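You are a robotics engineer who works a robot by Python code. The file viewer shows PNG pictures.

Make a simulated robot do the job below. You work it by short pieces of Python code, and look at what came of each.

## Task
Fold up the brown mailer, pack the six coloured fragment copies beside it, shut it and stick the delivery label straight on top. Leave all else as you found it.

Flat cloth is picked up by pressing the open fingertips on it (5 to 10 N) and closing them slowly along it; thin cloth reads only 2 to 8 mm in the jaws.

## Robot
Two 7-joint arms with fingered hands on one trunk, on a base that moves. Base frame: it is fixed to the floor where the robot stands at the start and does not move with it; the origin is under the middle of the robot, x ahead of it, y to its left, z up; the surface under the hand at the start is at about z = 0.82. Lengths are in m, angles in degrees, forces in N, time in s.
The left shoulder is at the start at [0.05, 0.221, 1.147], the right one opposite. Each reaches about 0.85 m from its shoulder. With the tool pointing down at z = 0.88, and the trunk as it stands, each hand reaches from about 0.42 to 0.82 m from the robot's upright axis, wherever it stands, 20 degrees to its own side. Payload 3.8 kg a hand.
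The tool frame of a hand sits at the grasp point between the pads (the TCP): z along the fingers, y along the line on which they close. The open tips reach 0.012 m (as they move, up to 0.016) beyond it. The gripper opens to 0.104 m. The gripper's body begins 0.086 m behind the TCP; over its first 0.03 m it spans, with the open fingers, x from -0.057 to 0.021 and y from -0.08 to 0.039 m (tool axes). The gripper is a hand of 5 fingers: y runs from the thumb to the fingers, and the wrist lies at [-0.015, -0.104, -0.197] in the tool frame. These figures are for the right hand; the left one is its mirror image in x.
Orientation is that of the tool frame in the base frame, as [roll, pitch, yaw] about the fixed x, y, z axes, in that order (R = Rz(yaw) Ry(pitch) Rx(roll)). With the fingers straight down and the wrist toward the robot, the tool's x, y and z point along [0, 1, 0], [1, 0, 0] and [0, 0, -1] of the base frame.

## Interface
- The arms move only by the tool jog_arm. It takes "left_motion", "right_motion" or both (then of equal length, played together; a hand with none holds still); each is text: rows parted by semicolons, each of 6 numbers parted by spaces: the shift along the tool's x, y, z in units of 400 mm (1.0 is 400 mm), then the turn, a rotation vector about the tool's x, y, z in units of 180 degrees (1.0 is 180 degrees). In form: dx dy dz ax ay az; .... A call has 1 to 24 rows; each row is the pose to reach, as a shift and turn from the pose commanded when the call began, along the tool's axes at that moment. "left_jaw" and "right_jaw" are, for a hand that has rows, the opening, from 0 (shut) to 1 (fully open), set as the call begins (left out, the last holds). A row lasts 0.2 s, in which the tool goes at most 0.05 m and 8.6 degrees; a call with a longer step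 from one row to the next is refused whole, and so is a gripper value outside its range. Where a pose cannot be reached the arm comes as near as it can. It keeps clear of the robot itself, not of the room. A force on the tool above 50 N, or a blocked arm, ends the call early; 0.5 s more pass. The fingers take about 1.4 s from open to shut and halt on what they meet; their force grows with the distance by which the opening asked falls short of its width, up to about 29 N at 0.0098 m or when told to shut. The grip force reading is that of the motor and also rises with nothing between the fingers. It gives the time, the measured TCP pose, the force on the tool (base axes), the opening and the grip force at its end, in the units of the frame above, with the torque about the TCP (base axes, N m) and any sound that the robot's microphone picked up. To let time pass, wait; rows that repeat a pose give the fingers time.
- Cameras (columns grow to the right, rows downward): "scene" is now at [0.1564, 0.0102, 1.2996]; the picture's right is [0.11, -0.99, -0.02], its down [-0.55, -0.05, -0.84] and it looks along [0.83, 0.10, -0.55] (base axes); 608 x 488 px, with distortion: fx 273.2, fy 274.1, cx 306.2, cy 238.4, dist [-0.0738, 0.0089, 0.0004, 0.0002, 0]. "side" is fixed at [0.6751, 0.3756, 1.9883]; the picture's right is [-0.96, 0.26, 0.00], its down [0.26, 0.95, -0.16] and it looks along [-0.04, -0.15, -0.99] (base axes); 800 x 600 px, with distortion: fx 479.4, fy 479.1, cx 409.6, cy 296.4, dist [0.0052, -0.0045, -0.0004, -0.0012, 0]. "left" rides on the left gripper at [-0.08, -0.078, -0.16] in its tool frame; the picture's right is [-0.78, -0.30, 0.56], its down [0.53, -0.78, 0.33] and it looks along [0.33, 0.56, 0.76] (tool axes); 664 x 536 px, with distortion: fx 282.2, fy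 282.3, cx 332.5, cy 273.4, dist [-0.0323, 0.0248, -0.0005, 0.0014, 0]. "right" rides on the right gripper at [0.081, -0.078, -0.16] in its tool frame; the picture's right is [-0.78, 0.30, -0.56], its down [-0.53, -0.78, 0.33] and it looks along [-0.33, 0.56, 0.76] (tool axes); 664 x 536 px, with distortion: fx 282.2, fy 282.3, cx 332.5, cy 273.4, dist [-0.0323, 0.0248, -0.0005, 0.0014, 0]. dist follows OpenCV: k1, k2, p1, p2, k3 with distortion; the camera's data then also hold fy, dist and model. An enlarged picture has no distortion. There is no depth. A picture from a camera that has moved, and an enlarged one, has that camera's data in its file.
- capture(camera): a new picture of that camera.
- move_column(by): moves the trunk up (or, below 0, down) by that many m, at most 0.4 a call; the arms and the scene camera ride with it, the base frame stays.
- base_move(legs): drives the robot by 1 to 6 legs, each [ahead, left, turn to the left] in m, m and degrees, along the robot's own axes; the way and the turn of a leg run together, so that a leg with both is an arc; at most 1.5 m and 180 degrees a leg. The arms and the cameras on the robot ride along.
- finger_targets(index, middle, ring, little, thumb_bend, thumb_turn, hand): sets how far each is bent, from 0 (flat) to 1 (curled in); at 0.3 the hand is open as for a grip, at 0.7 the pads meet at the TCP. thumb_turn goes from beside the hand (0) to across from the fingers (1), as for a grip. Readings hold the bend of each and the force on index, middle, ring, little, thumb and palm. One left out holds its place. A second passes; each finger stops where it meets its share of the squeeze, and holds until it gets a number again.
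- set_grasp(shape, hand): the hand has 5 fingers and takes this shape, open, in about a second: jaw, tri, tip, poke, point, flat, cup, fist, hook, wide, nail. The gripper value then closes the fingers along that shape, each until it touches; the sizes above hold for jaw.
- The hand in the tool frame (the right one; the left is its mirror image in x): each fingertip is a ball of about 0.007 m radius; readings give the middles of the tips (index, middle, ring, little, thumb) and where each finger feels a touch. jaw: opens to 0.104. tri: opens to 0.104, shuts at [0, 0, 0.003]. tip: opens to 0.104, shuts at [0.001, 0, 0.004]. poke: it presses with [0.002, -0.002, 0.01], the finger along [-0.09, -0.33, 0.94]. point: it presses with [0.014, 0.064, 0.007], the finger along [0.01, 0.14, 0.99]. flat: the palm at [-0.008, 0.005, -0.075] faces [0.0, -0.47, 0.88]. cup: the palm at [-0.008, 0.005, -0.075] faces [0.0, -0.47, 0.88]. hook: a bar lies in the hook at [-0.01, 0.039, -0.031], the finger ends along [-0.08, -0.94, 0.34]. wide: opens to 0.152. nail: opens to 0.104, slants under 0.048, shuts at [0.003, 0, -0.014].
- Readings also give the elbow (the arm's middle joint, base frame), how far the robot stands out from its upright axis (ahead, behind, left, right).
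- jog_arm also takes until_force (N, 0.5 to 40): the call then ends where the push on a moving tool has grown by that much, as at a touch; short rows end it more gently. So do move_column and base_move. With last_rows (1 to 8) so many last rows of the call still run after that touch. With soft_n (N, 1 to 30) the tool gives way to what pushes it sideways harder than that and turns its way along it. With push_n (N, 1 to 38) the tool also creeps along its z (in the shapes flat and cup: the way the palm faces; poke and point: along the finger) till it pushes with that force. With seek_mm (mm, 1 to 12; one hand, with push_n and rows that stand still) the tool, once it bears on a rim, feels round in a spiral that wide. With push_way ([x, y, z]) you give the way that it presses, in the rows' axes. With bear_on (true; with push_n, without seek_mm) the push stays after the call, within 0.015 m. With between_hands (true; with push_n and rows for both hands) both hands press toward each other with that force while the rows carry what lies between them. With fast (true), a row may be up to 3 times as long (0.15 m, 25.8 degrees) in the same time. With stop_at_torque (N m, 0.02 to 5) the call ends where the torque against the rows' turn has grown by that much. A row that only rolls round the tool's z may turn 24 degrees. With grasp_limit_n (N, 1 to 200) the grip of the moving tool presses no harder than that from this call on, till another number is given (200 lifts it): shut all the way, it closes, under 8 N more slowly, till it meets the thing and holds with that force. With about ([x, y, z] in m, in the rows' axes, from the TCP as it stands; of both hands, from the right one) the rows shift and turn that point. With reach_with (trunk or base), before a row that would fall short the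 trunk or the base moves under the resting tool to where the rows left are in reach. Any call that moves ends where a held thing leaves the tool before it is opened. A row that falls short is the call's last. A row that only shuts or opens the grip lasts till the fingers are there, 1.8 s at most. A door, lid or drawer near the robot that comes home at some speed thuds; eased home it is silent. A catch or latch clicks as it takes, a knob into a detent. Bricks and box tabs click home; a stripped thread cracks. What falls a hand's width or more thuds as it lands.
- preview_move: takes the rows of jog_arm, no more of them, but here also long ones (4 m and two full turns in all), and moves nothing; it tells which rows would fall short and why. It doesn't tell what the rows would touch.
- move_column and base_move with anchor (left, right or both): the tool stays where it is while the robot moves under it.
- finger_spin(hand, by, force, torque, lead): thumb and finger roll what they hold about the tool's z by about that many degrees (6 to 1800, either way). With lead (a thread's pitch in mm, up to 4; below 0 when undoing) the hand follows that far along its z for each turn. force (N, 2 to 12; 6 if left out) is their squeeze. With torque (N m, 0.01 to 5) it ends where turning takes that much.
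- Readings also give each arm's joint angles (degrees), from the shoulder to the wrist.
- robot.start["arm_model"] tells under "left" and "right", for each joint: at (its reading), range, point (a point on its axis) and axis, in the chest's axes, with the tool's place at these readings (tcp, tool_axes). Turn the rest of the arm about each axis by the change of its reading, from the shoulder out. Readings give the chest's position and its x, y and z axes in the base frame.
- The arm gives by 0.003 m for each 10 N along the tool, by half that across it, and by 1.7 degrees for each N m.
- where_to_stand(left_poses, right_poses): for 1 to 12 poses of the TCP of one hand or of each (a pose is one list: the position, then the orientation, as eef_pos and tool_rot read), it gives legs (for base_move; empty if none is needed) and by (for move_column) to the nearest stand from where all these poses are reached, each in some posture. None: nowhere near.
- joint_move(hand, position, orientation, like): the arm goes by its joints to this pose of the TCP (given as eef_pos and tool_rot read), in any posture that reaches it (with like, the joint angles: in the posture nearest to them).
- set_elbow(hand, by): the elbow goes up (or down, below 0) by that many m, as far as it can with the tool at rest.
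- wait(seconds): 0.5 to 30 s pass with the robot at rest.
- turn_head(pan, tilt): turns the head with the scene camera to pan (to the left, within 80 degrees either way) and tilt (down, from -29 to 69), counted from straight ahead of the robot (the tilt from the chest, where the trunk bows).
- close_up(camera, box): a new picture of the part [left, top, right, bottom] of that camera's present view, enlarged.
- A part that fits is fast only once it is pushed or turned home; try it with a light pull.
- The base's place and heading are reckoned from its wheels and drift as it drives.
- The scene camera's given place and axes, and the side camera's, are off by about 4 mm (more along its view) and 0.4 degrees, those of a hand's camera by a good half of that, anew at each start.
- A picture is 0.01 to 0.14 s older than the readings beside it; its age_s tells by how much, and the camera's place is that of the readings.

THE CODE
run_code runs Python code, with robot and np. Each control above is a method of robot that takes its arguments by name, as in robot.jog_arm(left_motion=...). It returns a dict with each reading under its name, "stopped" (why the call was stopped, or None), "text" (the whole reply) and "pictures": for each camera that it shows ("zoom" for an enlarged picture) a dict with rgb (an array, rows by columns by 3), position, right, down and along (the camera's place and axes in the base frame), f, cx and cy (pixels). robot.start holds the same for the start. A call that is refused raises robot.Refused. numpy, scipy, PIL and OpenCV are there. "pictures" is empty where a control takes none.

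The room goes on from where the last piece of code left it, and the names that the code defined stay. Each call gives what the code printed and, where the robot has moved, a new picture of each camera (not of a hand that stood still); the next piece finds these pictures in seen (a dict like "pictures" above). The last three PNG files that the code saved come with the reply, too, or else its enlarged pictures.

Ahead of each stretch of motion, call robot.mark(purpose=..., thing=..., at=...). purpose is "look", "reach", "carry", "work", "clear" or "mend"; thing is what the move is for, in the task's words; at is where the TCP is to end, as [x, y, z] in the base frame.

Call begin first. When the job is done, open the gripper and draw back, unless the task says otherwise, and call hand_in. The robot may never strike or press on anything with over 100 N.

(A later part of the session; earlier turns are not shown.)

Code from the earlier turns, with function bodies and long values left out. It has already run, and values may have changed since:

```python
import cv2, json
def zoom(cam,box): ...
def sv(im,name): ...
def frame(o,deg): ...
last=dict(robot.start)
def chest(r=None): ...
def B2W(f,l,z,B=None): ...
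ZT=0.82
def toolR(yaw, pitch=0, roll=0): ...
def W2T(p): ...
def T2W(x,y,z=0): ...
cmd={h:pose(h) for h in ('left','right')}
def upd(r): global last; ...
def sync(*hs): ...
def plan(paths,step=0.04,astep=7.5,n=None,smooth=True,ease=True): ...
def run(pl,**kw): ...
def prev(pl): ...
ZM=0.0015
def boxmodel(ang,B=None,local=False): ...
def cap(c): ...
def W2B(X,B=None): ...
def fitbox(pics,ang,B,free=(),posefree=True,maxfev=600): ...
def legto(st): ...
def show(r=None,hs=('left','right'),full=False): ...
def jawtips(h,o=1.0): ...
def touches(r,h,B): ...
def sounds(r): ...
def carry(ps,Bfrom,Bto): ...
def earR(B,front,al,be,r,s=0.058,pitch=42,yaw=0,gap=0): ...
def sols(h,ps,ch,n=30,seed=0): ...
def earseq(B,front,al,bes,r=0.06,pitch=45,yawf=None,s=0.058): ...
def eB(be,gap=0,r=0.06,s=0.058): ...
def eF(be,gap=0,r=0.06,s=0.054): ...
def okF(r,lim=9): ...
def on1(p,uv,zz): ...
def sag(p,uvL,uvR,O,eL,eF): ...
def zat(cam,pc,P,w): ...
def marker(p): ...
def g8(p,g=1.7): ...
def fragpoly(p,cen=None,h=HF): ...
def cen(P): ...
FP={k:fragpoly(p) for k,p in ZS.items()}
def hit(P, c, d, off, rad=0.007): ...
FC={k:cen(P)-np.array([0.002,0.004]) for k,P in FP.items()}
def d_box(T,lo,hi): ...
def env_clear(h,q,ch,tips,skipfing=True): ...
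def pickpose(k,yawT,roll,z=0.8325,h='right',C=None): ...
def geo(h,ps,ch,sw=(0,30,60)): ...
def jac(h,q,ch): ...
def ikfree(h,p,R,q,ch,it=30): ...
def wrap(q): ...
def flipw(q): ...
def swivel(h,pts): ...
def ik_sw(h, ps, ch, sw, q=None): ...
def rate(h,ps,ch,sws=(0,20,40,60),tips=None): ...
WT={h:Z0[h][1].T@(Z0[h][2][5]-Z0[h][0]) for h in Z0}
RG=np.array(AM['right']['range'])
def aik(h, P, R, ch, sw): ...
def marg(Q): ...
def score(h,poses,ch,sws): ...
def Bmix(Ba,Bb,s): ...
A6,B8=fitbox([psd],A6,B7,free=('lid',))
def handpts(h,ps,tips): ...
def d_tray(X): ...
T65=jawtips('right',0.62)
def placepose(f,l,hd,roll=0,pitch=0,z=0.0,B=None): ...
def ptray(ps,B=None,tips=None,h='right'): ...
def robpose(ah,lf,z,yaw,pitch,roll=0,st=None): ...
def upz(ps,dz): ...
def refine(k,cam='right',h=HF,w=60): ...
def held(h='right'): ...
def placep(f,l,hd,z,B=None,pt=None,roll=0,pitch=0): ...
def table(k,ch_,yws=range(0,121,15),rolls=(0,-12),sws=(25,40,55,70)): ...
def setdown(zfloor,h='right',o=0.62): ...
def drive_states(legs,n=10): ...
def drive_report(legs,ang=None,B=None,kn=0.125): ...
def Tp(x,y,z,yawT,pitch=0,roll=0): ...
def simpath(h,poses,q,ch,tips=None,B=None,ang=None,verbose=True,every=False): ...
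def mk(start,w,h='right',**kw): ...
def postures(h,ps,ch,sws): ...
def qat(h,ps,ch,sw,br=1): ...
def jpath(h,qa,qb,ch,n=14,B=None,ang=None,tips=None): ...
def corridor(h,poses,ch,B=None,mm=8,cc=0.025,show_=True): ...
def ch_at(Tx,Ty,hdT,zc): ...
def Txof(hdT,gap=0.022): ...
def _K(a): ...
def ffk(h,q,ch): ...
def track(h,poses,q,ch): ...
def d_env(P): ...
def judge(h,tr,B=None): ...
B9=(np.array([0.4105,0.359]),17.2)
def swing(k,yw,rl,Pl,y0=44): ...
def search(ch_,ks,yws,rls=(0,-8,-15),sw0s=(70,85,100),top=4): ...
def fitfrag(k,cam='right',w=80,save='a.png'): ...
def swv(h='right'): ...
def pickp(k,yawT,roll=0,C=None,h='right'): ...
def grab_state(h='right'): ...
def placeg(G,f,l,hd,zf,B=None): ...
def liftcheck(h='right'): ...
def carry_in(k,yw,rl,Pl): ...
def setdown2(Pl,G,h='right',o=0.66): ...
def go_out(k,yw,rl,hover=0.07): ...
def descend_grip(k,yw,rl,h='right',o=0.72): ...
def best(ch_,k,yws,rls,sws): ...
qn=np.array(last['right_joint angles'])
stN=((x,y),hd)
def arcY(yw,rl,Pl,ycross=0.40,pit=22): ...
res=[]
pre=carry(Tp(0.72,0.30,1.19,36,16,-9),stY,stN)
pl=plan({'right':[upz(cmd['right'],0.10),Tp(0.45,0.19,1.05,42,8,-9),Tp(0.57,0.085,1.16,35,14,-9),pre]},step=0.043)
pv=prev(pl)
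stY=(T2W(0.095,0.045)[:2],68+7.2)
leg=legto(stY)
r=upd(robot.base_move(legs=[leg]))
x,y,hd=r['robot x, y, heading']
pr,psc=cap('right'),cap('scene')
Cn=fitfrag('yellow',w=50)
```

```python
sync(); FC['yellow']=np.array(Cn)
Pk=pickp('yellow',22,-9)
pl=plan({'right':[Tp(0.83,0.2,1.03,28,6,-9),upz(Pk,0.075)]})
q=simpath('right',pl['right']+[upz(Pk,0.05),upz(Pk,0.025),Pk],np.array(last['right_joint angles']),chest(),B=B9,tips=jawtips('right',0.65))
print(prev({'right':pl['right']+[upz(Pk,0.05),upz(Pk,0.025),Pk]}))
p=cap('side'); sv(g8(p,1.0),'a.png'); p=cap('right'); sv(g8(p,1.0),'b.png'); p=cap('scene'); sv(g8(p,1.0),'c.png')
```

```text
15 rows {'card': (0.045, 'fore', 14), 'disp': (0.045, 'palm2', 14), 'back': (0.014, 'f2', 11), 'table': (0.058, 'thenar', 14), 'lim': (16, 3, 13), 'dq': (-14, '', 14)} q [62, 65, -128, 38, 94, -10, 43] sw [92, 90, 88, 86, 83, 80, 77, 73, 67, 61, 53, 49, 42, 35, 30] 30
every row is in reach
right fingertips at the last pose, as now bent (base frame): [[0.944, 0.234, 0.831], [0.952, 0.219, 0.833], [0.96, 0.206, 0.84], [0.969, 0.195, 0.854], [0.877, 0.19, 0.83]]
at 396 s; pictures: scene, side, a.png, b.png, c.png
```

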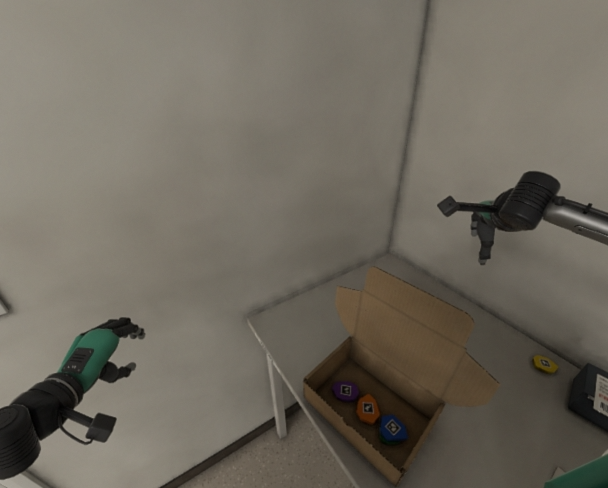

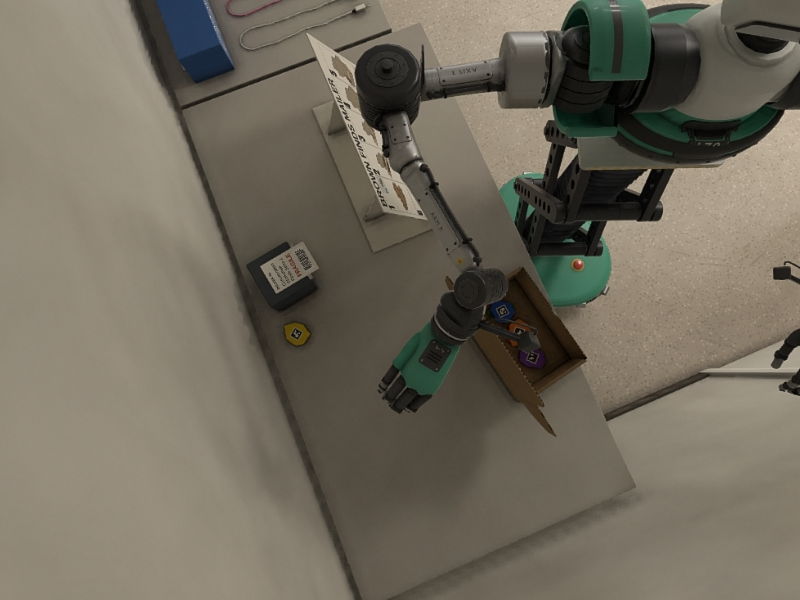

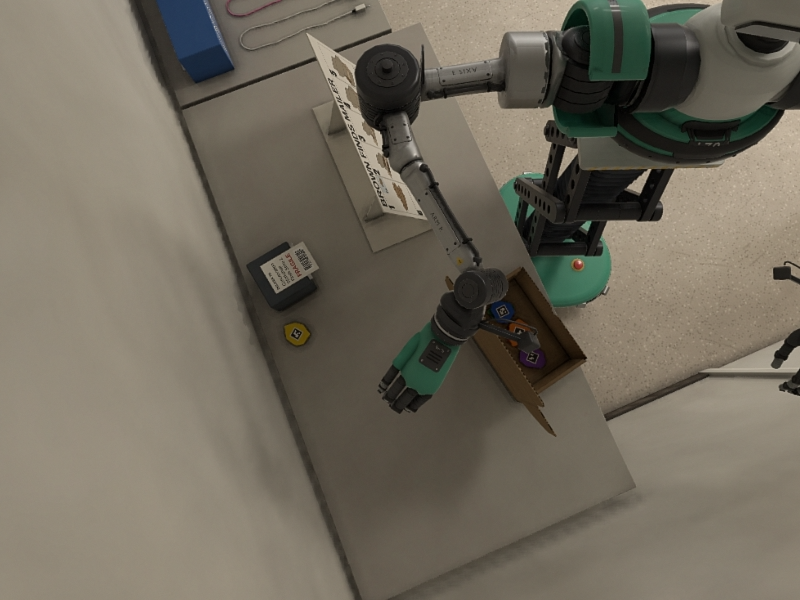

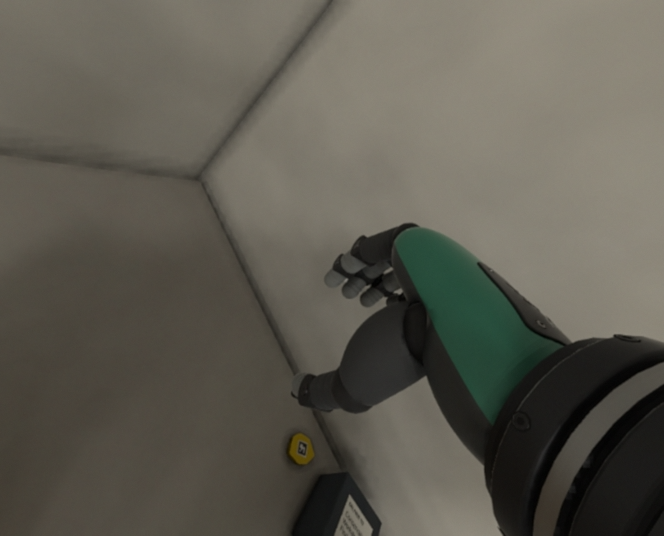

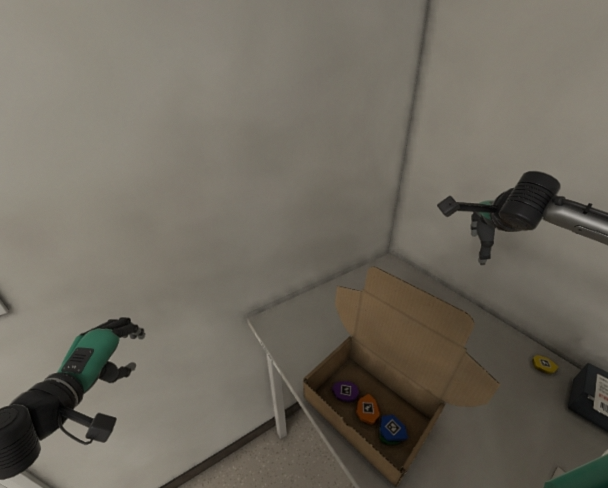

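```python
robot.mark(purpose='reach',thing='yellow fragment',at=Pk[0].round(3).tolist())
hv=(upz(Pk,0.075)[0]+np.array([-0.015,-0.002,0]),Pk[1])
pl=plan({'right':[Tp(0.825,0.2,1.03,28,6,-9),hv]})
r=run(pl,right_jaw=0.65); show(r,hs=('right',)); print(swv('right'),sounds(r))
print(env_clear('right',np.array(last['right_joint angles']),chest(),jawtips('right',0.65)))
Cn=fitfrag('yellow'); print(Cn)
```

```text
t 398.8 stopped: None {}
  right [0.8992, 0.2061, 0.9076] [178.0, 8.9, 119.4] F [-0.5, -0.7, -0.2] w 0.0669 ff [0.0, 0.1, 0.0, 0.0, 0.0, 0.0] q [77, 83, -120, 63, 61, -24, 57] elbT [0.589, -0.083, 1.297]
  >> ['stops so far: 1']
53 ["right joints allow a turn about the tool's z of: [80.0, 0.0]", 'stops so far: 1']
{'card': (0.086, 'fore'), 'strut': (0.208, 'j6'), 'disp': (0.053, 'thumb'), 'back': (0.029, 'f2'), 'wall': (0.566, 'cam'), 'table': (0.133, 'thenar')}
yellow shift mm [1.5 0.5] iou 0.98
[0.91590407 0.20787814]
at 399 s; pictures: scene, right, side, a.png
```

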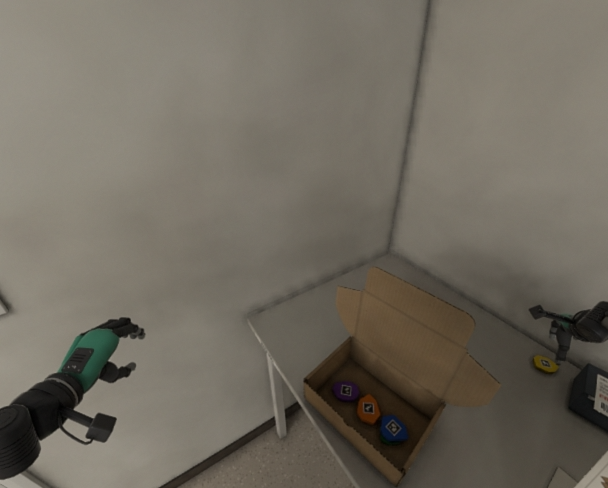

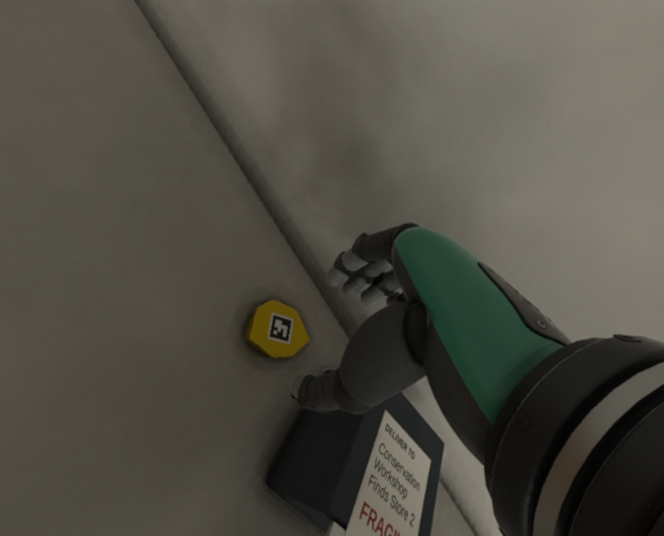

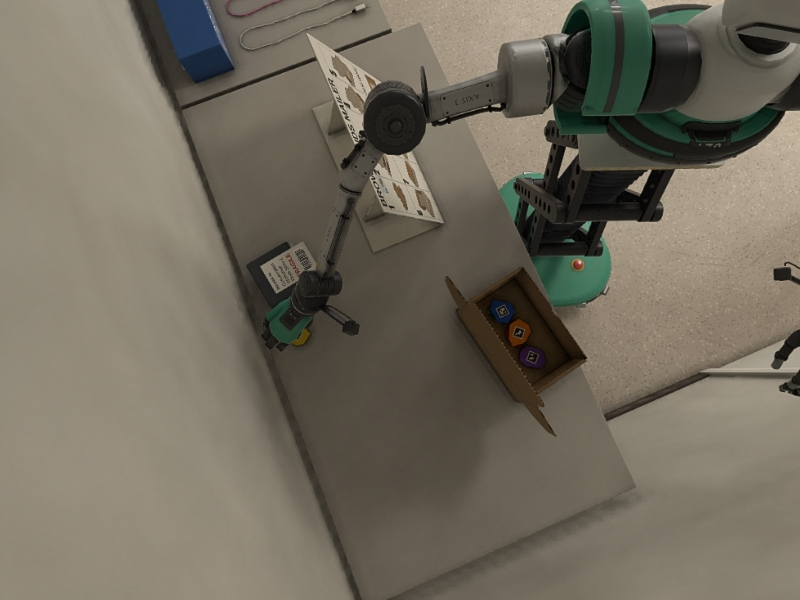

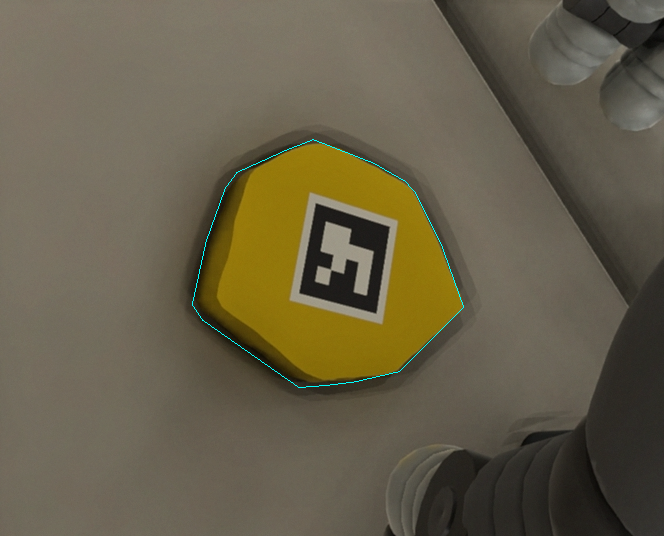

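```python
FC['yellow']=np.array(Cn)
P0=FP['yellow']-cen(FP['yellow'])
for yw in (10,16,22,28,34,40):
    a=np.radians(yw+7.2); d=np.array([np.cos(a),np.sin(a)]); n=np.array([-d[1],d[0]])
    print(yw,(P0@d).min().round(4),(P0@d).max().round(4))
a=np.radians(22+7.2); d=np.array([np.cos(a),np.sin(a)]); n=np.array([-d[1],d[0]])
print(np.round(np.c_[P0@d,P0@n]*1000,1))
Pk=pickp('yellow',22,-9)
pl=plan({'right':[upz(Pk,0.03),upz(Pk,0.0015)]},step=0.02,astep=5)
simpath('right',pl['right'],np.array(last['right_joint angles']),chest(),B=B9,tips=jawtips('right',0.65)); print(prev(pl))
print(W2T(Pk[0]))
```

```text
10 -0.0264 0.026
16 -0.0248 0.0258
22 -0.0249 0.0253
28 -0.0255 0.0245
34 -0.0258 0.0245
40 -0.0259 0.0253
[[-14.2 -23.2]
 [  7.1 -33.3]
 [ 17.1 -21.4]
 [ 24.5  -9.2]
 [ 25.3  -6.1]
 [ 24.2   3.8]
 [ 20.2  19.7]
 [  8.5  28. ]
 [  3.9  28.6]
 [ -8.6  26.8]
 [-21.3  23.1]
 [-22.9  19.5]
 [-24.9  -7.3]
 [-21.5 -13.2]]
  5 rows {'card': (0.044, 'fore', 4), 'disp': (0.046, 'palm2', 4), 'back': (0.012, 'f2', 2), 'table': (0.06, 'thenar', 4), 'lim': (24, 3, 2), 'dq': (-9, '', 3)} q [58, 65, -120, 36, 94, -11, 39] sw [50, 44, 39, 35, 34] 34
every row is in reach
right fingertips at the last pose, as now bent (base frame): [[0.947, 0.236, 0.832], [0.955, 0.221, 0.835], [0.963, 0.208, 0.841], [0.971, 0.196, 0.856], [0.878, 0.189, 0.831]]
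[0.9340477  0.0928231  0.83349837]
at 399 s; pictures: scene, side
```

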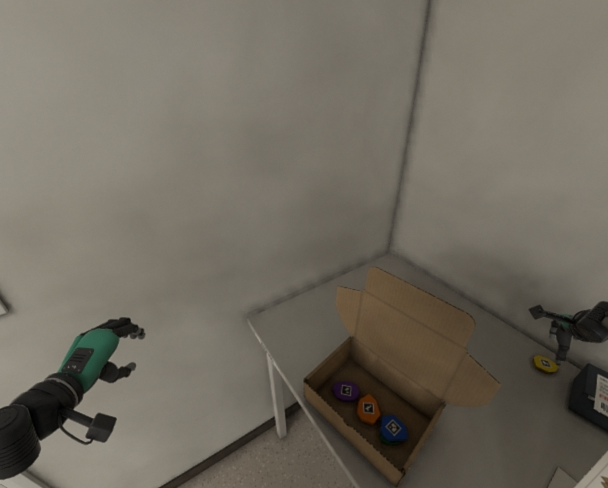

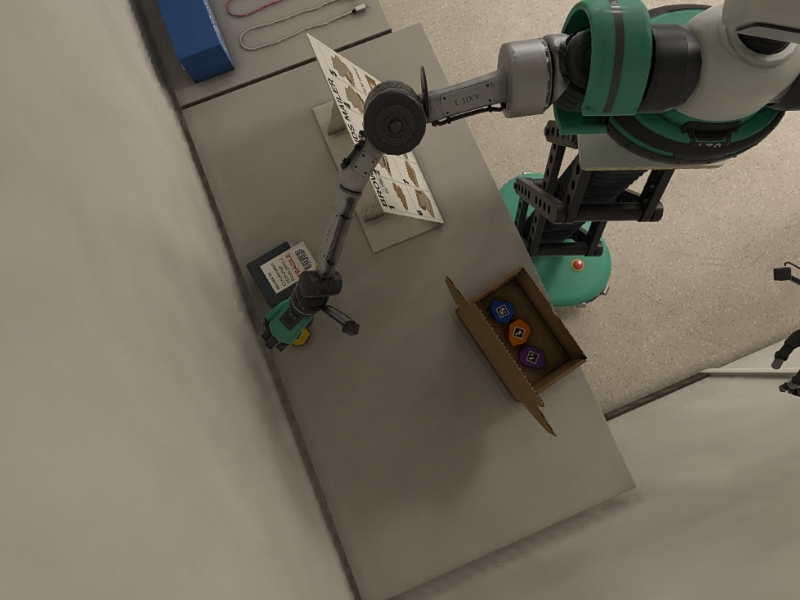

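```python
ok=descend_grip('yellow',22,-9,o=0.65); print(ok)
if ok:
    G=grab_state(); print(G)
    Pl=placeg(G,-0.005,0.066,33,0.0143)
    robot.mark(purpose='carry',thing='yellow fragment',at=Pl[0].round(3).tolist())
    ok=liftcheck()
    way=arcY(22,-9,Pl,0.41)[::-1][1:]
    pl=plan({'right':way})
    simpath('right',pl['right'],np.array(last['right_joint angles']),chest(),B=B9,tips=jawtips('right',0.5)); print(prev(pl))
```

```text
5 rows {'card': (0.044, 'fore', 4), 'disp': (0.046, 'palm2', 4), 'back': (0.012, 'f2', 2), 'table': (0.06, 'thenar', 4), 'lim': (24, 3, 2), 'dq': (-9, '', 3)} q [58, 65, -120, 36, 94, -11, 39] sw [50, 44, 39, 35, 34] 34
t 401.0 stopped: None {}
  right [0.9142, 0.2099, 0.8374] [178.0, 9.2, 119.0] F [0.5, 0.8, 0.0] w 0.0669 ff [0.1, 0.0, 0.1, 0.0, 0.1, 0.0] q [59, 66, -120, 38, 88, -12, 44] elbT [0.58, -0.022, 1.239]
  >> ['stops so far: 1']
[0.8331 0.8364 0.8425 0.8573 0.8326] 36
dz -0.0033 dpitch -0.4 [ 0.0008 -0.0007]
t 402.9 stopped: None {}
  right [0.9159, 0.2109, 0.8342] [178.6, 9.0, 119.0] F [-0.8, 0.9, 0.4] w 0.0423 ff [7.2, 5.0, 0.1, 0.0, 12.2, 0.0] q [56, 65, -116, 35, 96, -13, 35] elbT [0.581, -0.012, 1.23]
  >> ['stops so far: 1']
  touch right 0 [0.9338 0.2256 0.0099] 7.2
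  touch right 1 [0.9434 0.2139 0.0122] 5.0
  touch right 4 [0.8946 0.1989 0.0109] 12.2
["right joints allow a turn about the tool's z of: [0.0, 0.0]", 'stops so far: 1']
True
{'pt': array([ 0.    , -0.0008,  0.0035]), 'zc': np.float64(0.010724817628639083), 'dR': array([[ 9.87681122e-01, -5.42351871e-17, -1.56480033e-01],
       [ 3.77607874e-03,  9.99708796e-01,  2.38341060e-02],
       [ 1.56434465e-01, -2.41313775e-02,  9.87393506e-01]])}
t 404.1 stopped: None {}
  right [0.9146, 0.2101, 0.8633] [178.6, 9.0, 119.0] F [0.6, 0.3, 0.4] w 0.0419 ff [7.0, 5.1, 0.0, 0.0, 12.2, 0.1] q [65, 72, -120, 46, 80, -16, 47] elbT [0.589, -0.039, 1.262]
  >> ['stops so far: 1']
holds True
  26 rows {'disp': (0.047, 'f3', 0), 'back': (0.015, 'f2', 0), 'box': (0.032, 'f3/lid', 25), 'lim': (18, 6, 20), 'dq': (-10, '', 1)} q [79, 48, -108, 116, 34, -86, 103] sw [45, 69, 80, 86, 88, 87, 85, 85, 85] 85
every row is in reach
right fingertips at the last pose, as now bent (base frame): [[0.376, 0.458, 1.007], [0.391, 0.45, 1.01], [0.399, 0.434, 1.016], [0.409, 0.426, 1.03], [0.347, 0.409, 1.003]]
at 404 s; pictures: scene, right, side
```

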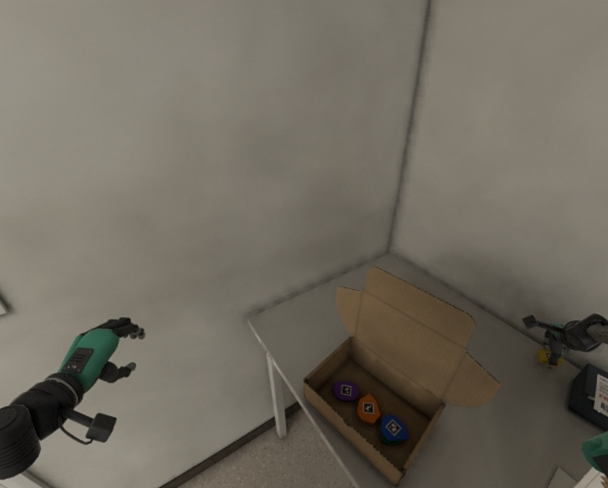

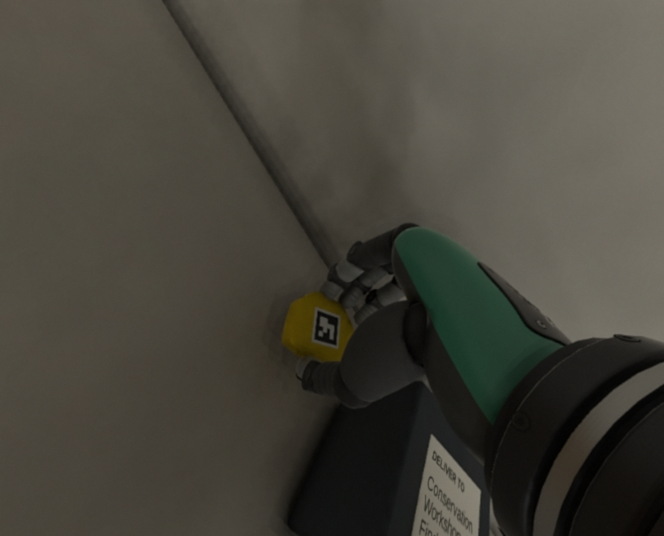

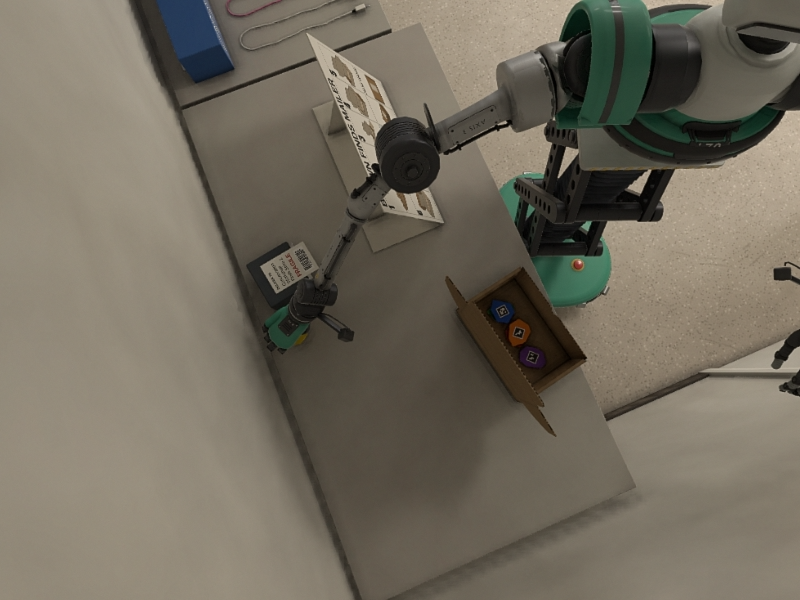

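```python
pl=plan({'right':way},step=0.045,astep=8); print(len(pl['right']))
simpath('right',pl['right'],np.array(last['right_joint angles']),chest(),B=B9,tips=jawtips('right',0.5))
r=run(pl); show(r,hs=('right',)); print(swv('right'),sounds(r))
pl=plan({'right':[upz(Pl,0.015)]},step=0.025)
simpath('right',pl['right']+[Pl],np.array(last['right_joint angles']),chest(),B=B9,tips=jawtips('right',0.62)); print(prev(pl))
print(W2B(Pl[0],B9) if True else '')
```

```text
23
  23 rows {'disp': (0.047, 'f3', 0), 'back': (0.015, 'f2', 0), 'box': (0.032, 'f3/lid', 22), 'lim': (18, 6, 17), 'dq': (-11, '', 1)} q [79, 48, -108, 116, 34, -86, 103] sw [46, 65, 75, 82, 86, 87, 87, 86, 85, 85, 86, 85] 85
t 409.2 stopped: None {}
  right [0.3832, 0.4191, 0.9534] [178.8, 9.0, 140.2] F [0.5, 0.6, 0.1] w 0.0406 ff [7.4, 4.9, 0.0, 0.1, 12.2, 0.0] q [76, 48, -105, 116, 32, -88, 102] elbT [0.567, 0.091, 1.263]
  >> ['stops so far: 1']
87 ["right joints allow a turn about the tool's z of: [80.0, -250.0]", 'stops so far: 1']
  6 rows {'box': (0.009, 'f0/iL', 4), 'lim': (29, 6, 0), 'dq': (-3, '', 1)} q [66, 41, -110, 102, 23, -78, 108] sw [87, 86, 86, 85, 85, 84] 84
every row is in reach
right fingertips at the last pose, as now bent (base frame): [[0.397, 0.443, 0.856], [0.411, 0.436, 0.858], [0.419, 0.42, 0.865], [0.43, 0.411, 0.879], [0.365, 0.396, 0.856]]
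[-0.00469751  0.06684947  0.0285    ]
at 409 s; pictures: scene, right, side
```

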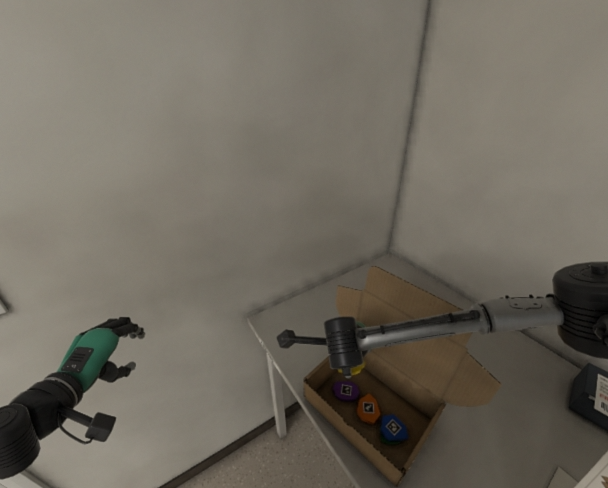

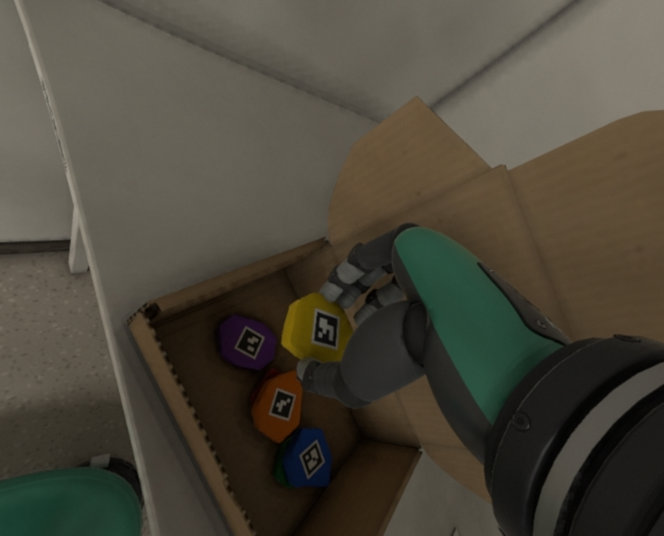

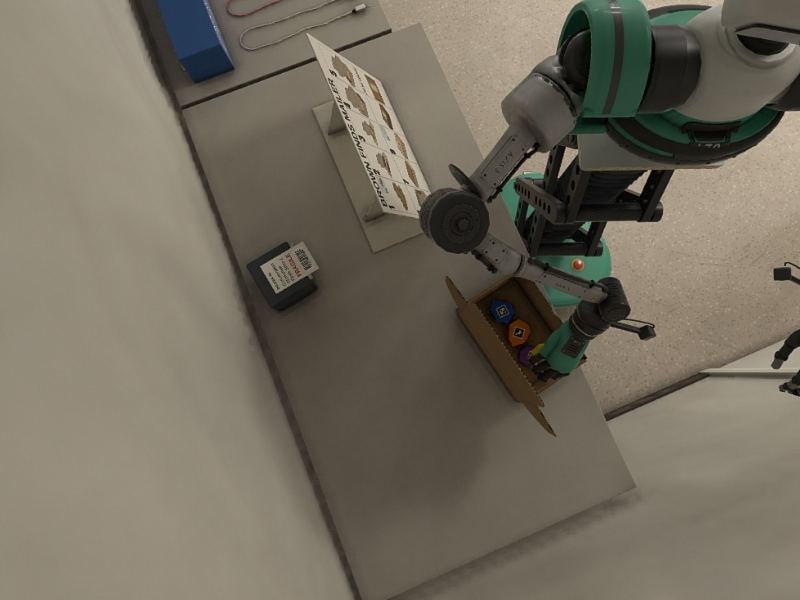

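```python
pc=cap('right')
z=zoom('right',[190,280,370,424]); 
hsv=cv2.cvtColor(np.asarray(z['rgb']),cv2.COLOR_RGB2HSV)
dh=np.abs((hsv[...,0].astype(int)-145+90)%180-90); m=((hsv[...,1]>100)&(hsv[...,2]>15)&(dh<18)).astype('uint8'); m=cv2.morphologyEx(m,cv2.MORPH_OPEN,np.ones((3,3),'uint8'))
cs,_=cv2.findContours(m,cv2.RETR_EXTERNAL,cv2.CHAIN_APPROX_NONE); c=cv2.convexHull(max(cs,key=cv2.contourArea))[:,0]
Pp=np.array([W2B(on1(z,u,0.82+0.003+0.009),B9) for u in c]); print(Pp.min(0),Pp.max(0),cen(Pp[:,:2]))
sv(g8(z,2.0),'a.png')
```

```text
[-0.033757    0.03476456  0.012     ] [0.02565233 0.09547935 0.012     ] [-0.00457151  0.06451952]
at 409 s; pictures: a.png
```

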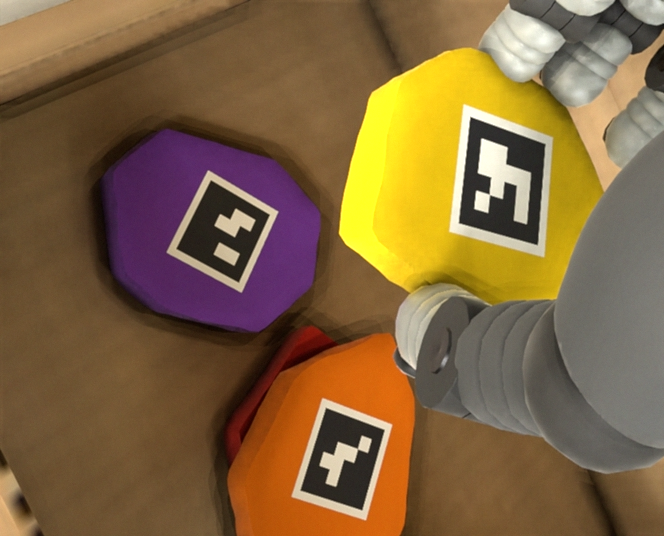

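```python
r=run(plan({'right':[upz(Pl,0.012)]},step=0.025)); show(r,hs=('right',))
if not r['stopped'] and np.linalg.norm(last['right_wrist_force'])<4:
    r=setdown2(Pl,G,o=0.62); touches(r,'right',B9)
```

```text
t 410.6 stopped: None {}
  right [0.3846, 0.42, 0.8566] [178.7, 9.1, 140.2] F [0.2, 0.3, -0.1] w 0.0422 ff [6.8, 5.0, 0.0, 0.0, 12.0, 0.1] q [67, 41, -110, 103, 24, -79, 107] elbT [0.542, 0.108, 1.219]
  >> ['stops so far: 1']
t 411.3 stopped: None {}
  right [0.3855, 0.4204, 0.8506] [178.7, 9.1, 140.2] F [0.0, -0.5, 0.0] w 0.0418 ff [6.7, 5.2, 0.0, 0.1, 12.2, 0.1] q [66, 41, -110, 102, 23, -78, 107] elbT [0.542, 0.107, 1.217]
  >> ['stops so far: 1']
t 413.1 stopped: None {}
  right [0.3855, 0.4215, 0.8512] [178.7, 9.0, 140.2] F [-1.3, -0.9, 0.2] w 0.0653 ff [0.1, 0.0, 0.0, 0.0, 0.0, 0.1] q [66, 41, -110, 102, 23, -78, 107] elbT [0.542, 0.107, 1.217]
  >> ['stops so far: 1']
["right joints allow a turn about the tool's z of: [100.0, -70.0]", 'stops so far: 1']
at 413 s; pictures: scene, right, side
```

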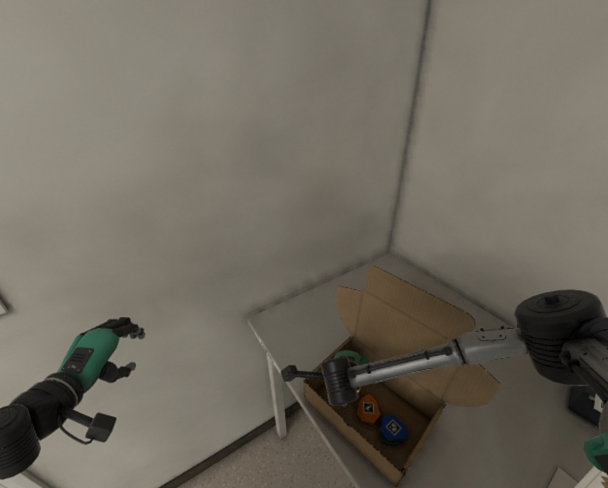

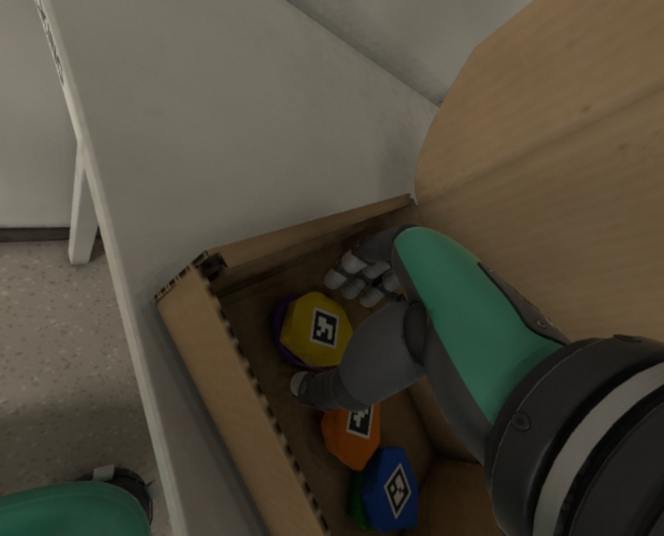

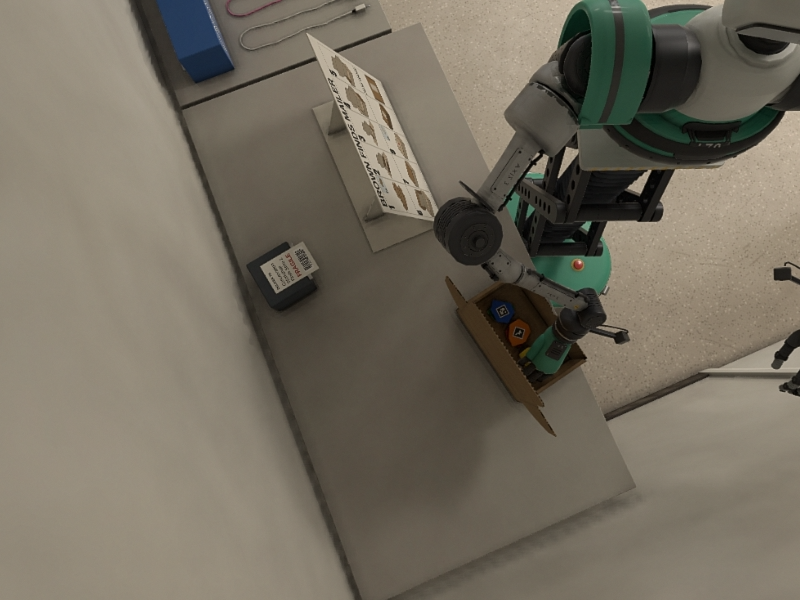

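```python
M_=boxmodel(A6,local=True); HG=np.array([M_['lid'][0][0],0,M_['lid'][0][2]]); print(HG,ZM,ZT)
BX=[B9]
def Bax(B=None):
    O,ef,el=frame(*(B or BX[0])); return np.array([ef,el,[0,0,1.]]).T
def lidax(th):
    t=np.radians(th); return np.array([-np.cos(t),0,np.sin(t)]),np.array([0,1.,0]),np.array([-np.sin(t),0,-np.cos(t)])
def LP(th,u,l,d,B=None):
    U,L,N=lidax(th); X=HG+u*U+l*L+d*N; return B2W(*X,B=B or BX[0])
def toL(P,th,B=None):
    X=W2B(P,B or BX[0])-HG; return np.stack([X@a for a in lidax(th)],-1)
def dustP(th,side,u,s,phi,off=0.0):
    p=np.radians(phi); return LP(th,u,side*(0.1175+s*np.cos(p)+off*np.sin(p)),s*np.sin(p)-off*np.cos(p))
def tuckP(th,l,s,psi,off=0.0):
    p=np.radians(psi); return LP(th,0.164+s*np.cos(p)+off*np.sin(p),l,s*np.sin(p)-off*np.cos(p))
def RR(th,gam,kap=0):
    U,L,N=lidax(th); y=-N; z=L*np.cos(np.radians(gam))-U*np.sin(np.radians(gam)); k=np.radians(kap)
    y,z=y*np.cos(k)-z*np.sin(k),z*np.cos(k)+y*np.sin(k)
    return Bax()@np.array([np.cross(y,z),y,z]).T
def BR(yaw,pitch,roll): return toolR(BX[0][1]+yaw,pitch,roll)
def angs(th,dR=0,dL=0,tk=0): return dict(A6,lid=89-th+ (A6['Bk']-89)*-1+2*0 if False else (180-A6['Bk'])-th,dR=dR,dL=dL,tuck=tk)
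print(np.abs(boxmodel(angs(40),B9)['lid'][2]-LP(40,0.164,0.1175,0)).max(), np.abs(boxmodel(angs(40,120),B9)['dR'][5]-dustP(40,-1,0.132,0.0725,120)).max(),np.abs(boxmodel(angs(40,0,0,100),B9)['tuck'][4]-tuckP(40,0.095,0.075,100)).max())
def atp(P,R,pt): return (np.array(P)-R@np.array(pt),R)
def Rseq(gam=32,k0=15,k1=-10,u=0.116,s1=0.028,o=0.6,th0=91):
    tb=jawtips('right',o)[4]; S=[]
    for phi,s,k in ((-14,0.058,k0),(20,0.058,k0),(55,0.056,k0*0.8),(90,0.05,k0*0.5),(120,0.04,k0*0.2),(142,0.034,0)):
        S.append(dict(ps=atp(dustP(th0,-1,u,s,phi,0.010),RR(th0,gam,k),tb),A=angs(th0,max(phi,0)),o=o))
    for th in (th0,72,55,40,31,23):
        S.append(dict(ps=atp(LP(th,u,-0.1175+s1,0.0015),RR(th,gam,k1*(th0-th)/(th0-23)),(0,0,0.0035)),A=angs(th,176,100*(th<90),np.interp(th,[31,40],[108,0])),o=0.05))
    return S
def Lseq(rl=-22,yw=0,yw2=-15,u=0.115,o=0.5,th0=91,lt=0.03,p0=5,p1=45,rl2=0):
    ix=jawtips('left',o)[0]; tb=jawtips('left',0.55)[4]; S=[]
    S.append(dict(ps=atp(dustP(th0,1,u,0.05,0,0),BR(0,0,rl),(0,0,0.0035)),A=angs(th0),o=0.03))
    for phi in (10,55,100): S.append(dict(ps=atp(dustP(th0,1,u,0.047,phi,0.009),BR(yw*phi/100,0,rl),ix),A=angs(th0,176,phi),o=o))
    for th in (65,40): S.append(dict(ps=atp(dustP(th,1,u,0.047,100,0.009),BR(yw,p0*(th0-th)/50,rl),ix),A=angs(th,176,100),o=o))
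    for th,psi,pt in ((40,-15,p0),(38,40,p0+(p1-p0)*0.3),(34,80,p0+(p1-p0)*0.7),(31,108,p1),(23,108,p1+5)):
        S.append(dict(ps=atp(tuckP(th,lt,0.057,psi,0.010),BR(yw2,pt,rl2),tb),A=angs(th,176,89,max(psi,0)),o=0.55))
    S.append(dict(ps=atp(LP(0,0.14,lt,-0.009),BR(yw2,0,rl2),jawtips('left',0.55)[1]),A=angs(0,88,89,89),o=0.55))
    return S
def handclr(h,S):
    for e in S:
        P,Rr,nm=handpts(h,e['ps'],jawtips(h,e['o'])); M=boxmodel(e['A'],BX[0]); out={}
        for k,v in M.items():
            if k.startswith(('slot','e')) : continue
            n=np.cross(v[1]-v[0],v[-1]-v[0]); 
            if np.linalg.norm(n)<1e-9: n=np.cross(v[2]-v[0],v[-1]-v[0])
            n/=np.linalg.norm(n); e1=(v[1]-v[0])/np.linalg.norm(v[1]-v[0]); e2=np.cross(n,e1); poly=(np.stack([(v-v[0])@e1,(v-v[0])@e2],1)*1000).astype('float32')
            d=np.array([np.hypot((p-v[0])@n,max(0,-cv2.pointPolygonTest(poly,(float((p-v[0])@e1*1000),float((p-v[0])@e2*1000)),True))/1000) for p in P])-Rr-0.0015
            out[k]=(int(round(d.min()*1000)),str(nm[d.argmin()]))
        de=d_env(P)-Rr; out['env']=(int(round(de.min()*1000)),str(nm[de.argmin()])); dt=P[:,2]-Rr-0.82; out['tab']=(int(round(dt.min()*1000)),str(nm[dt.argmin()]))
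        print('  ',np.round(W2T(e['ps'][0]),3),'wr',np.round(W2T(e['ps'][0]+e['ps'][1]@WT[h]),2),{k:v for k,v in sorted(out.items(),key=lambda x:x[1][0]) if v[0]<35})
handclr('right',Rseq()); print(); handclr('left',Lseq())
```

```text
[0.08592237 0.         0.08298759] 0.0015 0.82
5.551115123125783e-17 1.1102230246251565e-16 1.1102230246251565e-16
   [0.631 0.151 1.025] wr [ 0.51 -0.02  1.1 ] {'dR': (-4, 'thumb')}
   [0.598 0.141 1.025] wr [ 0.47 -0.03  1.1 ] {'dR': (-6, 'thumb')}
   [0.566 0.155 1.025] wr [ 0.45 -0.02  1.11] {'dR': (1, 'thumb')}
   [0.551 0.186 1.023] wr [0.45 0.   1.11] {'dR': (1, 'thumb'), 'lid': (22, 'f0')}
   [0.557 0.212 1.021] wr [0.48 0.02 1.11] {'dR': (1, 'thumb'), 'lid': (29, 'f0')}
   [0.566 0.224 1.02 ] wr [0.5  0.03 1.11] {'dR': (0, 'thumb'), 'lid': (19, 'thumb')}
   [0.553 0.229 1.021] wr [0.48 0.04 1.11] {'lid': (0, 'f0'), 'dR': (1, 'thumb'), 'tuck': (23, 'f0')}
   [0.516 0.222 1.015] wr [0.43 0.02 1.08] {'lid': (0, 'f1'), 'dR': (1, 'thumb'), 'tuck': (25, 'f0')}
   [0.485 0.217 0.999] wr [0.39 0.02 1.03] {'lid': (0, 'f1'), 'dR': (1, 'thumb'), 'tuck': (26, 'f0')}
   [0.463 0.213 0.978] wr [0.37 0.01 0.98] {'lid': (-1, 'f1'), 'dR': (1, 'thumb'), 'tuck': (27, 'thenar')}
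   [0.453 0.211 0.963] wr [0.36 0.01 0.95] {'lid': (-1, 'f1'), 'dR': (1, 'thumb'), 'tuck': (8, 'thumb')}
   [0.446 0.21  0.948] wr [0.36 0.   0.92] {'lid': (-1, 'f1'), 'dR': (1, 'thumb'), 'tuck': (8, 'thumb'), 'oR': (17, 'thumb'), 'iR': (18, 'thumb'), 'F': (32, 'thenar')}

   [0.51  0.486 1.021] wr [0.39 0.55 1.2 ] {'dL': (0, 'f0')}
   [0.477 0.484 1.019] wr [0.36 0.55 1.2 ] {'dL': (0, 'f0')}
   [0.446 0.465 1.02 ] wr [0.33 0.53 1.2 ] {'dL': (1, 'f0')}
   [0.438 0.429 1.02 ] wr [0.32 0.5  1.2 ] {'dL': (1, 'f0'), 'lid': (30, 'f0'), 'tuck': (33, 'f0')}
   [0.392 0.421 0.987] wr [0.27 0.49 1.16] {'dL': (0, 'f0'), 'lid': (16, 'f0'), 'tuck': (22, 'f0')}
   [0.366 0.415 0.939] wr [0.23 0.48 1.11] {'dL': (1, 'f0'), 'lid': (8, 'f0'), 'tuck': (16, 'f0'), 'oL': (23, 'f1'), 'F': (24, 'thumb'), 'iL': (25, 'f1')}
   [0.42  0.32  1.066] wr [0.3  0.35 1.25] {'tuck': (15, 'thumb')}
   [0.382 0.314 1.025] wr [0.23 0.34 1.18] {'tuck': (1, 'thumb'), 'lid': (21, 'f0')}
   [0.381 0.315 0.983] wr [0.19 0.35 1.09] {'tuck': (0, 'thumb'), 'lid': (1, 'f0')}
   [0.395 0.319 0.962] wr [0.18 0.35 1.03] {'tuck': (0, 'thumb'), 'lid': (2, 'f0'), 'F': (25, 'thumb')}
   [0.39  0.318 0.941] wr [0.17 0.35 0.99] {'tuck': (0, 'thumb'), 'F': (2, 'thumb'), 'lid': (2, 'f0')}
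   [0.357 0.317 0.916] wr [0.25 0.34 1.11] {'lid': (1, 'f1'), 'tuck': (13, 'f0'), 'F': (25, 'f0')}
at 413 s; pictures: none, as the robot has not moved
```

```python
SR=Rseq(); SL=Lseq()
def best_sw(h,S,ch,sws=np.arange(10,171,10)):
    poses=[e['ps'] for e in S]; n=len(poses); P=np.repeat(np.array([p for p,R in poses]),len(sws),0); R=np.repeat(np.array([R for p,R in poses]),len(sws),0); sw=np.tile(sws.astype(float),n)
    Q,E,Ww,d=aik(h,P,R,ch,sw); M=np.minimum(Q-RG[:,0],RG[:,1]-Q); sh=np.maximum(M[:,0,:4].min(1),M[:,2,:4].min(1)); wn=M[:,0,4:].min(1); wp=M[:,1,4:].min(1)
    cl=np.minimum.reduce([d_env(E+t*(Ww-E))-(0.06 if t==0 else 0.05 if t==1 else 0.035) for t in np.linspace(0,1,5)])
    out=[]
    for w in (wn,wp):
        s=np.minimum.reduce([sh,w,cl*600,(0.615-d)*600]).reshape(n,-1); out.append((s.max(1).min(),sws[s.argmax(1)].tolist()))
    return out,d.min(),d.max()
res=[]
for zc in (1.22,1.325,1.385):
  for Tx in (-0.15,-0.1,-0.05,0,0.05):
    for Ty in (0.1,0.16,0.22,0.28):
      for hd in (-10,5,20,35):
        ch=ch_at(Tx,Ty,hd,zc); a=best_sw('right',SR,ch); b=best_sw('left',SL,ch)
        res.append((min(max(x[0] for x in a[0]),max(x[0] for x in b[0])),zc,Tx,Ty,hd,[round(x[0]) for x in a[0]],np.round(a[1:],2).tolist(),[round(x[0]) for x in b[0]],np.round(b[1:],2).tolist()))
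res.sort(key=lambda x:-x[0])
for x in res[:25]: print(round(x[0]),x[1:])
print()
for x in [x for x in res if x[1]==1.325][:10]: print(round(x[0]),x[1:])
```

```text
32 (1.325, -0.05, 0.28, 20, [34, 34], [0.47, 0.53], [32, 1], [0.4, 0.52])
30 (1.385, -0.05, 0.22, 20, [29, 30], [0.5, 0.56], [34, -3], [0.41, 0.55])
30 (1.22, -0.1, 0.28, 20, [37, 17], [0.44, 0.53], [30, 5], [0.39, 0.54])
29 (1.385, 0, 0.28, 20, [31, 44], [0.46, 0.54], [29, -7], [0.38, 0.5])
28 (1.385, -0.05, 0.28, 20, [28, 28], [0.5, 0.57], [37, -4], [0.42, 0.54])
27 (1.325, -0.05, 0.22, 20, [34, 32], [0.46, 0.52], [27, 5], [0.38, 0.53])
27 (1.385, -0.05, 0.16, 20, [29, 29], [0.5, 0.57], [27, -9], [0.4, 0.57])
27 (1.325, 0, 0.22, 35, [27, 29], [0.38, 0.46], [27, 3], [0.38, 0.54])
27 (1.325, 0, 0.28, 35, [27, 31], [0.39, 0.47], [27, 4], [0.39, 0.53])
26 (1.385, 0, 0.22, 35, [26, 25], [0.42, 0.51], [32, -6], [0.4, 0.56])
26 (1.325, 0, 0.16, 35, [26, 28], [0.38, 0.46], [26, 1], [0.37, 0.56])
26 (1.385, 0, 0.28, 35, [26, 24], [0.43, 0.52], [27, 0], [0.42, 0.55])
25 (1.22, -0.1, 0.22, 20, [38, 25], [0.43, 0.52], [25, -4], [0.37, 0.55])
25 (1.325, -0.1, 0.28, 20, [25, 25], [0.5, 0.57], [26, 6], [0.44, 0.57])
25 (1.325, -0.05, 0.16, 20, [29, 31], [0.47, 0.52], [25, 1], [0.37, 0.55])
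25 (1.325, -0.05, 0.1, 20, [29, 37], [0.48, 0.53], [25, 3], [0.37, 0.57])
25 (1.385, 0, 0.22, 20, [30, 47], [0.46, 0.54], [25, -4], [0.37, 0.51])
24 (1.385, 0.05, 0.28, 35, [23, 24], [0.4, 0.5], [28, -2], [0.38, 0.5])
24 (1.385, 0.05, 0.1, 35, [18, 30], [0.39, 0.5], [24, 0], [0.36, 0.56])
23 (1.22, -0.1, 0.16, 20, [38, 34], [0.43, 0.52], [23, -15], [0.36, 0.57])
23 (1.385, 0.05, 0.22, 35, [23, 18], [0.39, 0.5], [24, -8], [0.36, 0.52])
23 (1.385, 0.05, 0.16, 35, [24, 29], [0.38, 0.49], [23, -12], [0.36, 0.54])
22 (1.385, 0, 0.1, 20, [22, 34], [0.47, 0.55], [22, -5], [0.36, 0.55])
22 (1.385, 0, 0.16, 20, [28, 46], [0.46, 0.54], [22, -14], [0.36, 0.53])
22 (1.325, 0, 0.28, 20, [31, 31], [0.43, 0.49], [22, -4], [0.35, 0.47])

32 (1.325, -0.05, 0.28, 20, [34, 34], [0.47, 0.53], [32, 1], [0.4, 0.52])
27 (1.325, -0.05, 0.22, 20, [34, 32], [0.46, 0.52], [27, 5], [0.38, 0.53])
27 (1.325, 0, 0.22, 35, [27, 29], [0.38, 0.46], [27, 3], [0.38, 0.54])
27 (1.325, 0, 0.28, 35, [27, 31], [0.39, 0.47], [27, 4], [0.39, 0.53])
26 (1.325, 0, 0.16, 35, [26, 28], [0.38, 0.46], [26, 1], [0.37, 0.56])
25 (1.325, -0.1, 0.28, 20, [25, 25], [0.5, 0.57], [26, 6], [0.44, 0.57])
25 (1.325, -0.05, 0.16, 20, [29, 31], [0.47, 0.52], [25, 1], [0.37, 0.55])
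25 (1.325, -0.05, 0.1, 20, [29, 37], [0.48, 0.53], [25, 3], [0.37, 0.57])
22 (1.325, 0, 0.28, 20, [31, 31], [0.43, 0.49], [22, -4], [0.35, 0.47])
22 (1.325, -0.05, 0.28, 5, [24, 24], [0.51, 0.58], [22, -6], [0.35, 0.47])
at 413 s; pictures: none, as the robot has not moved
```

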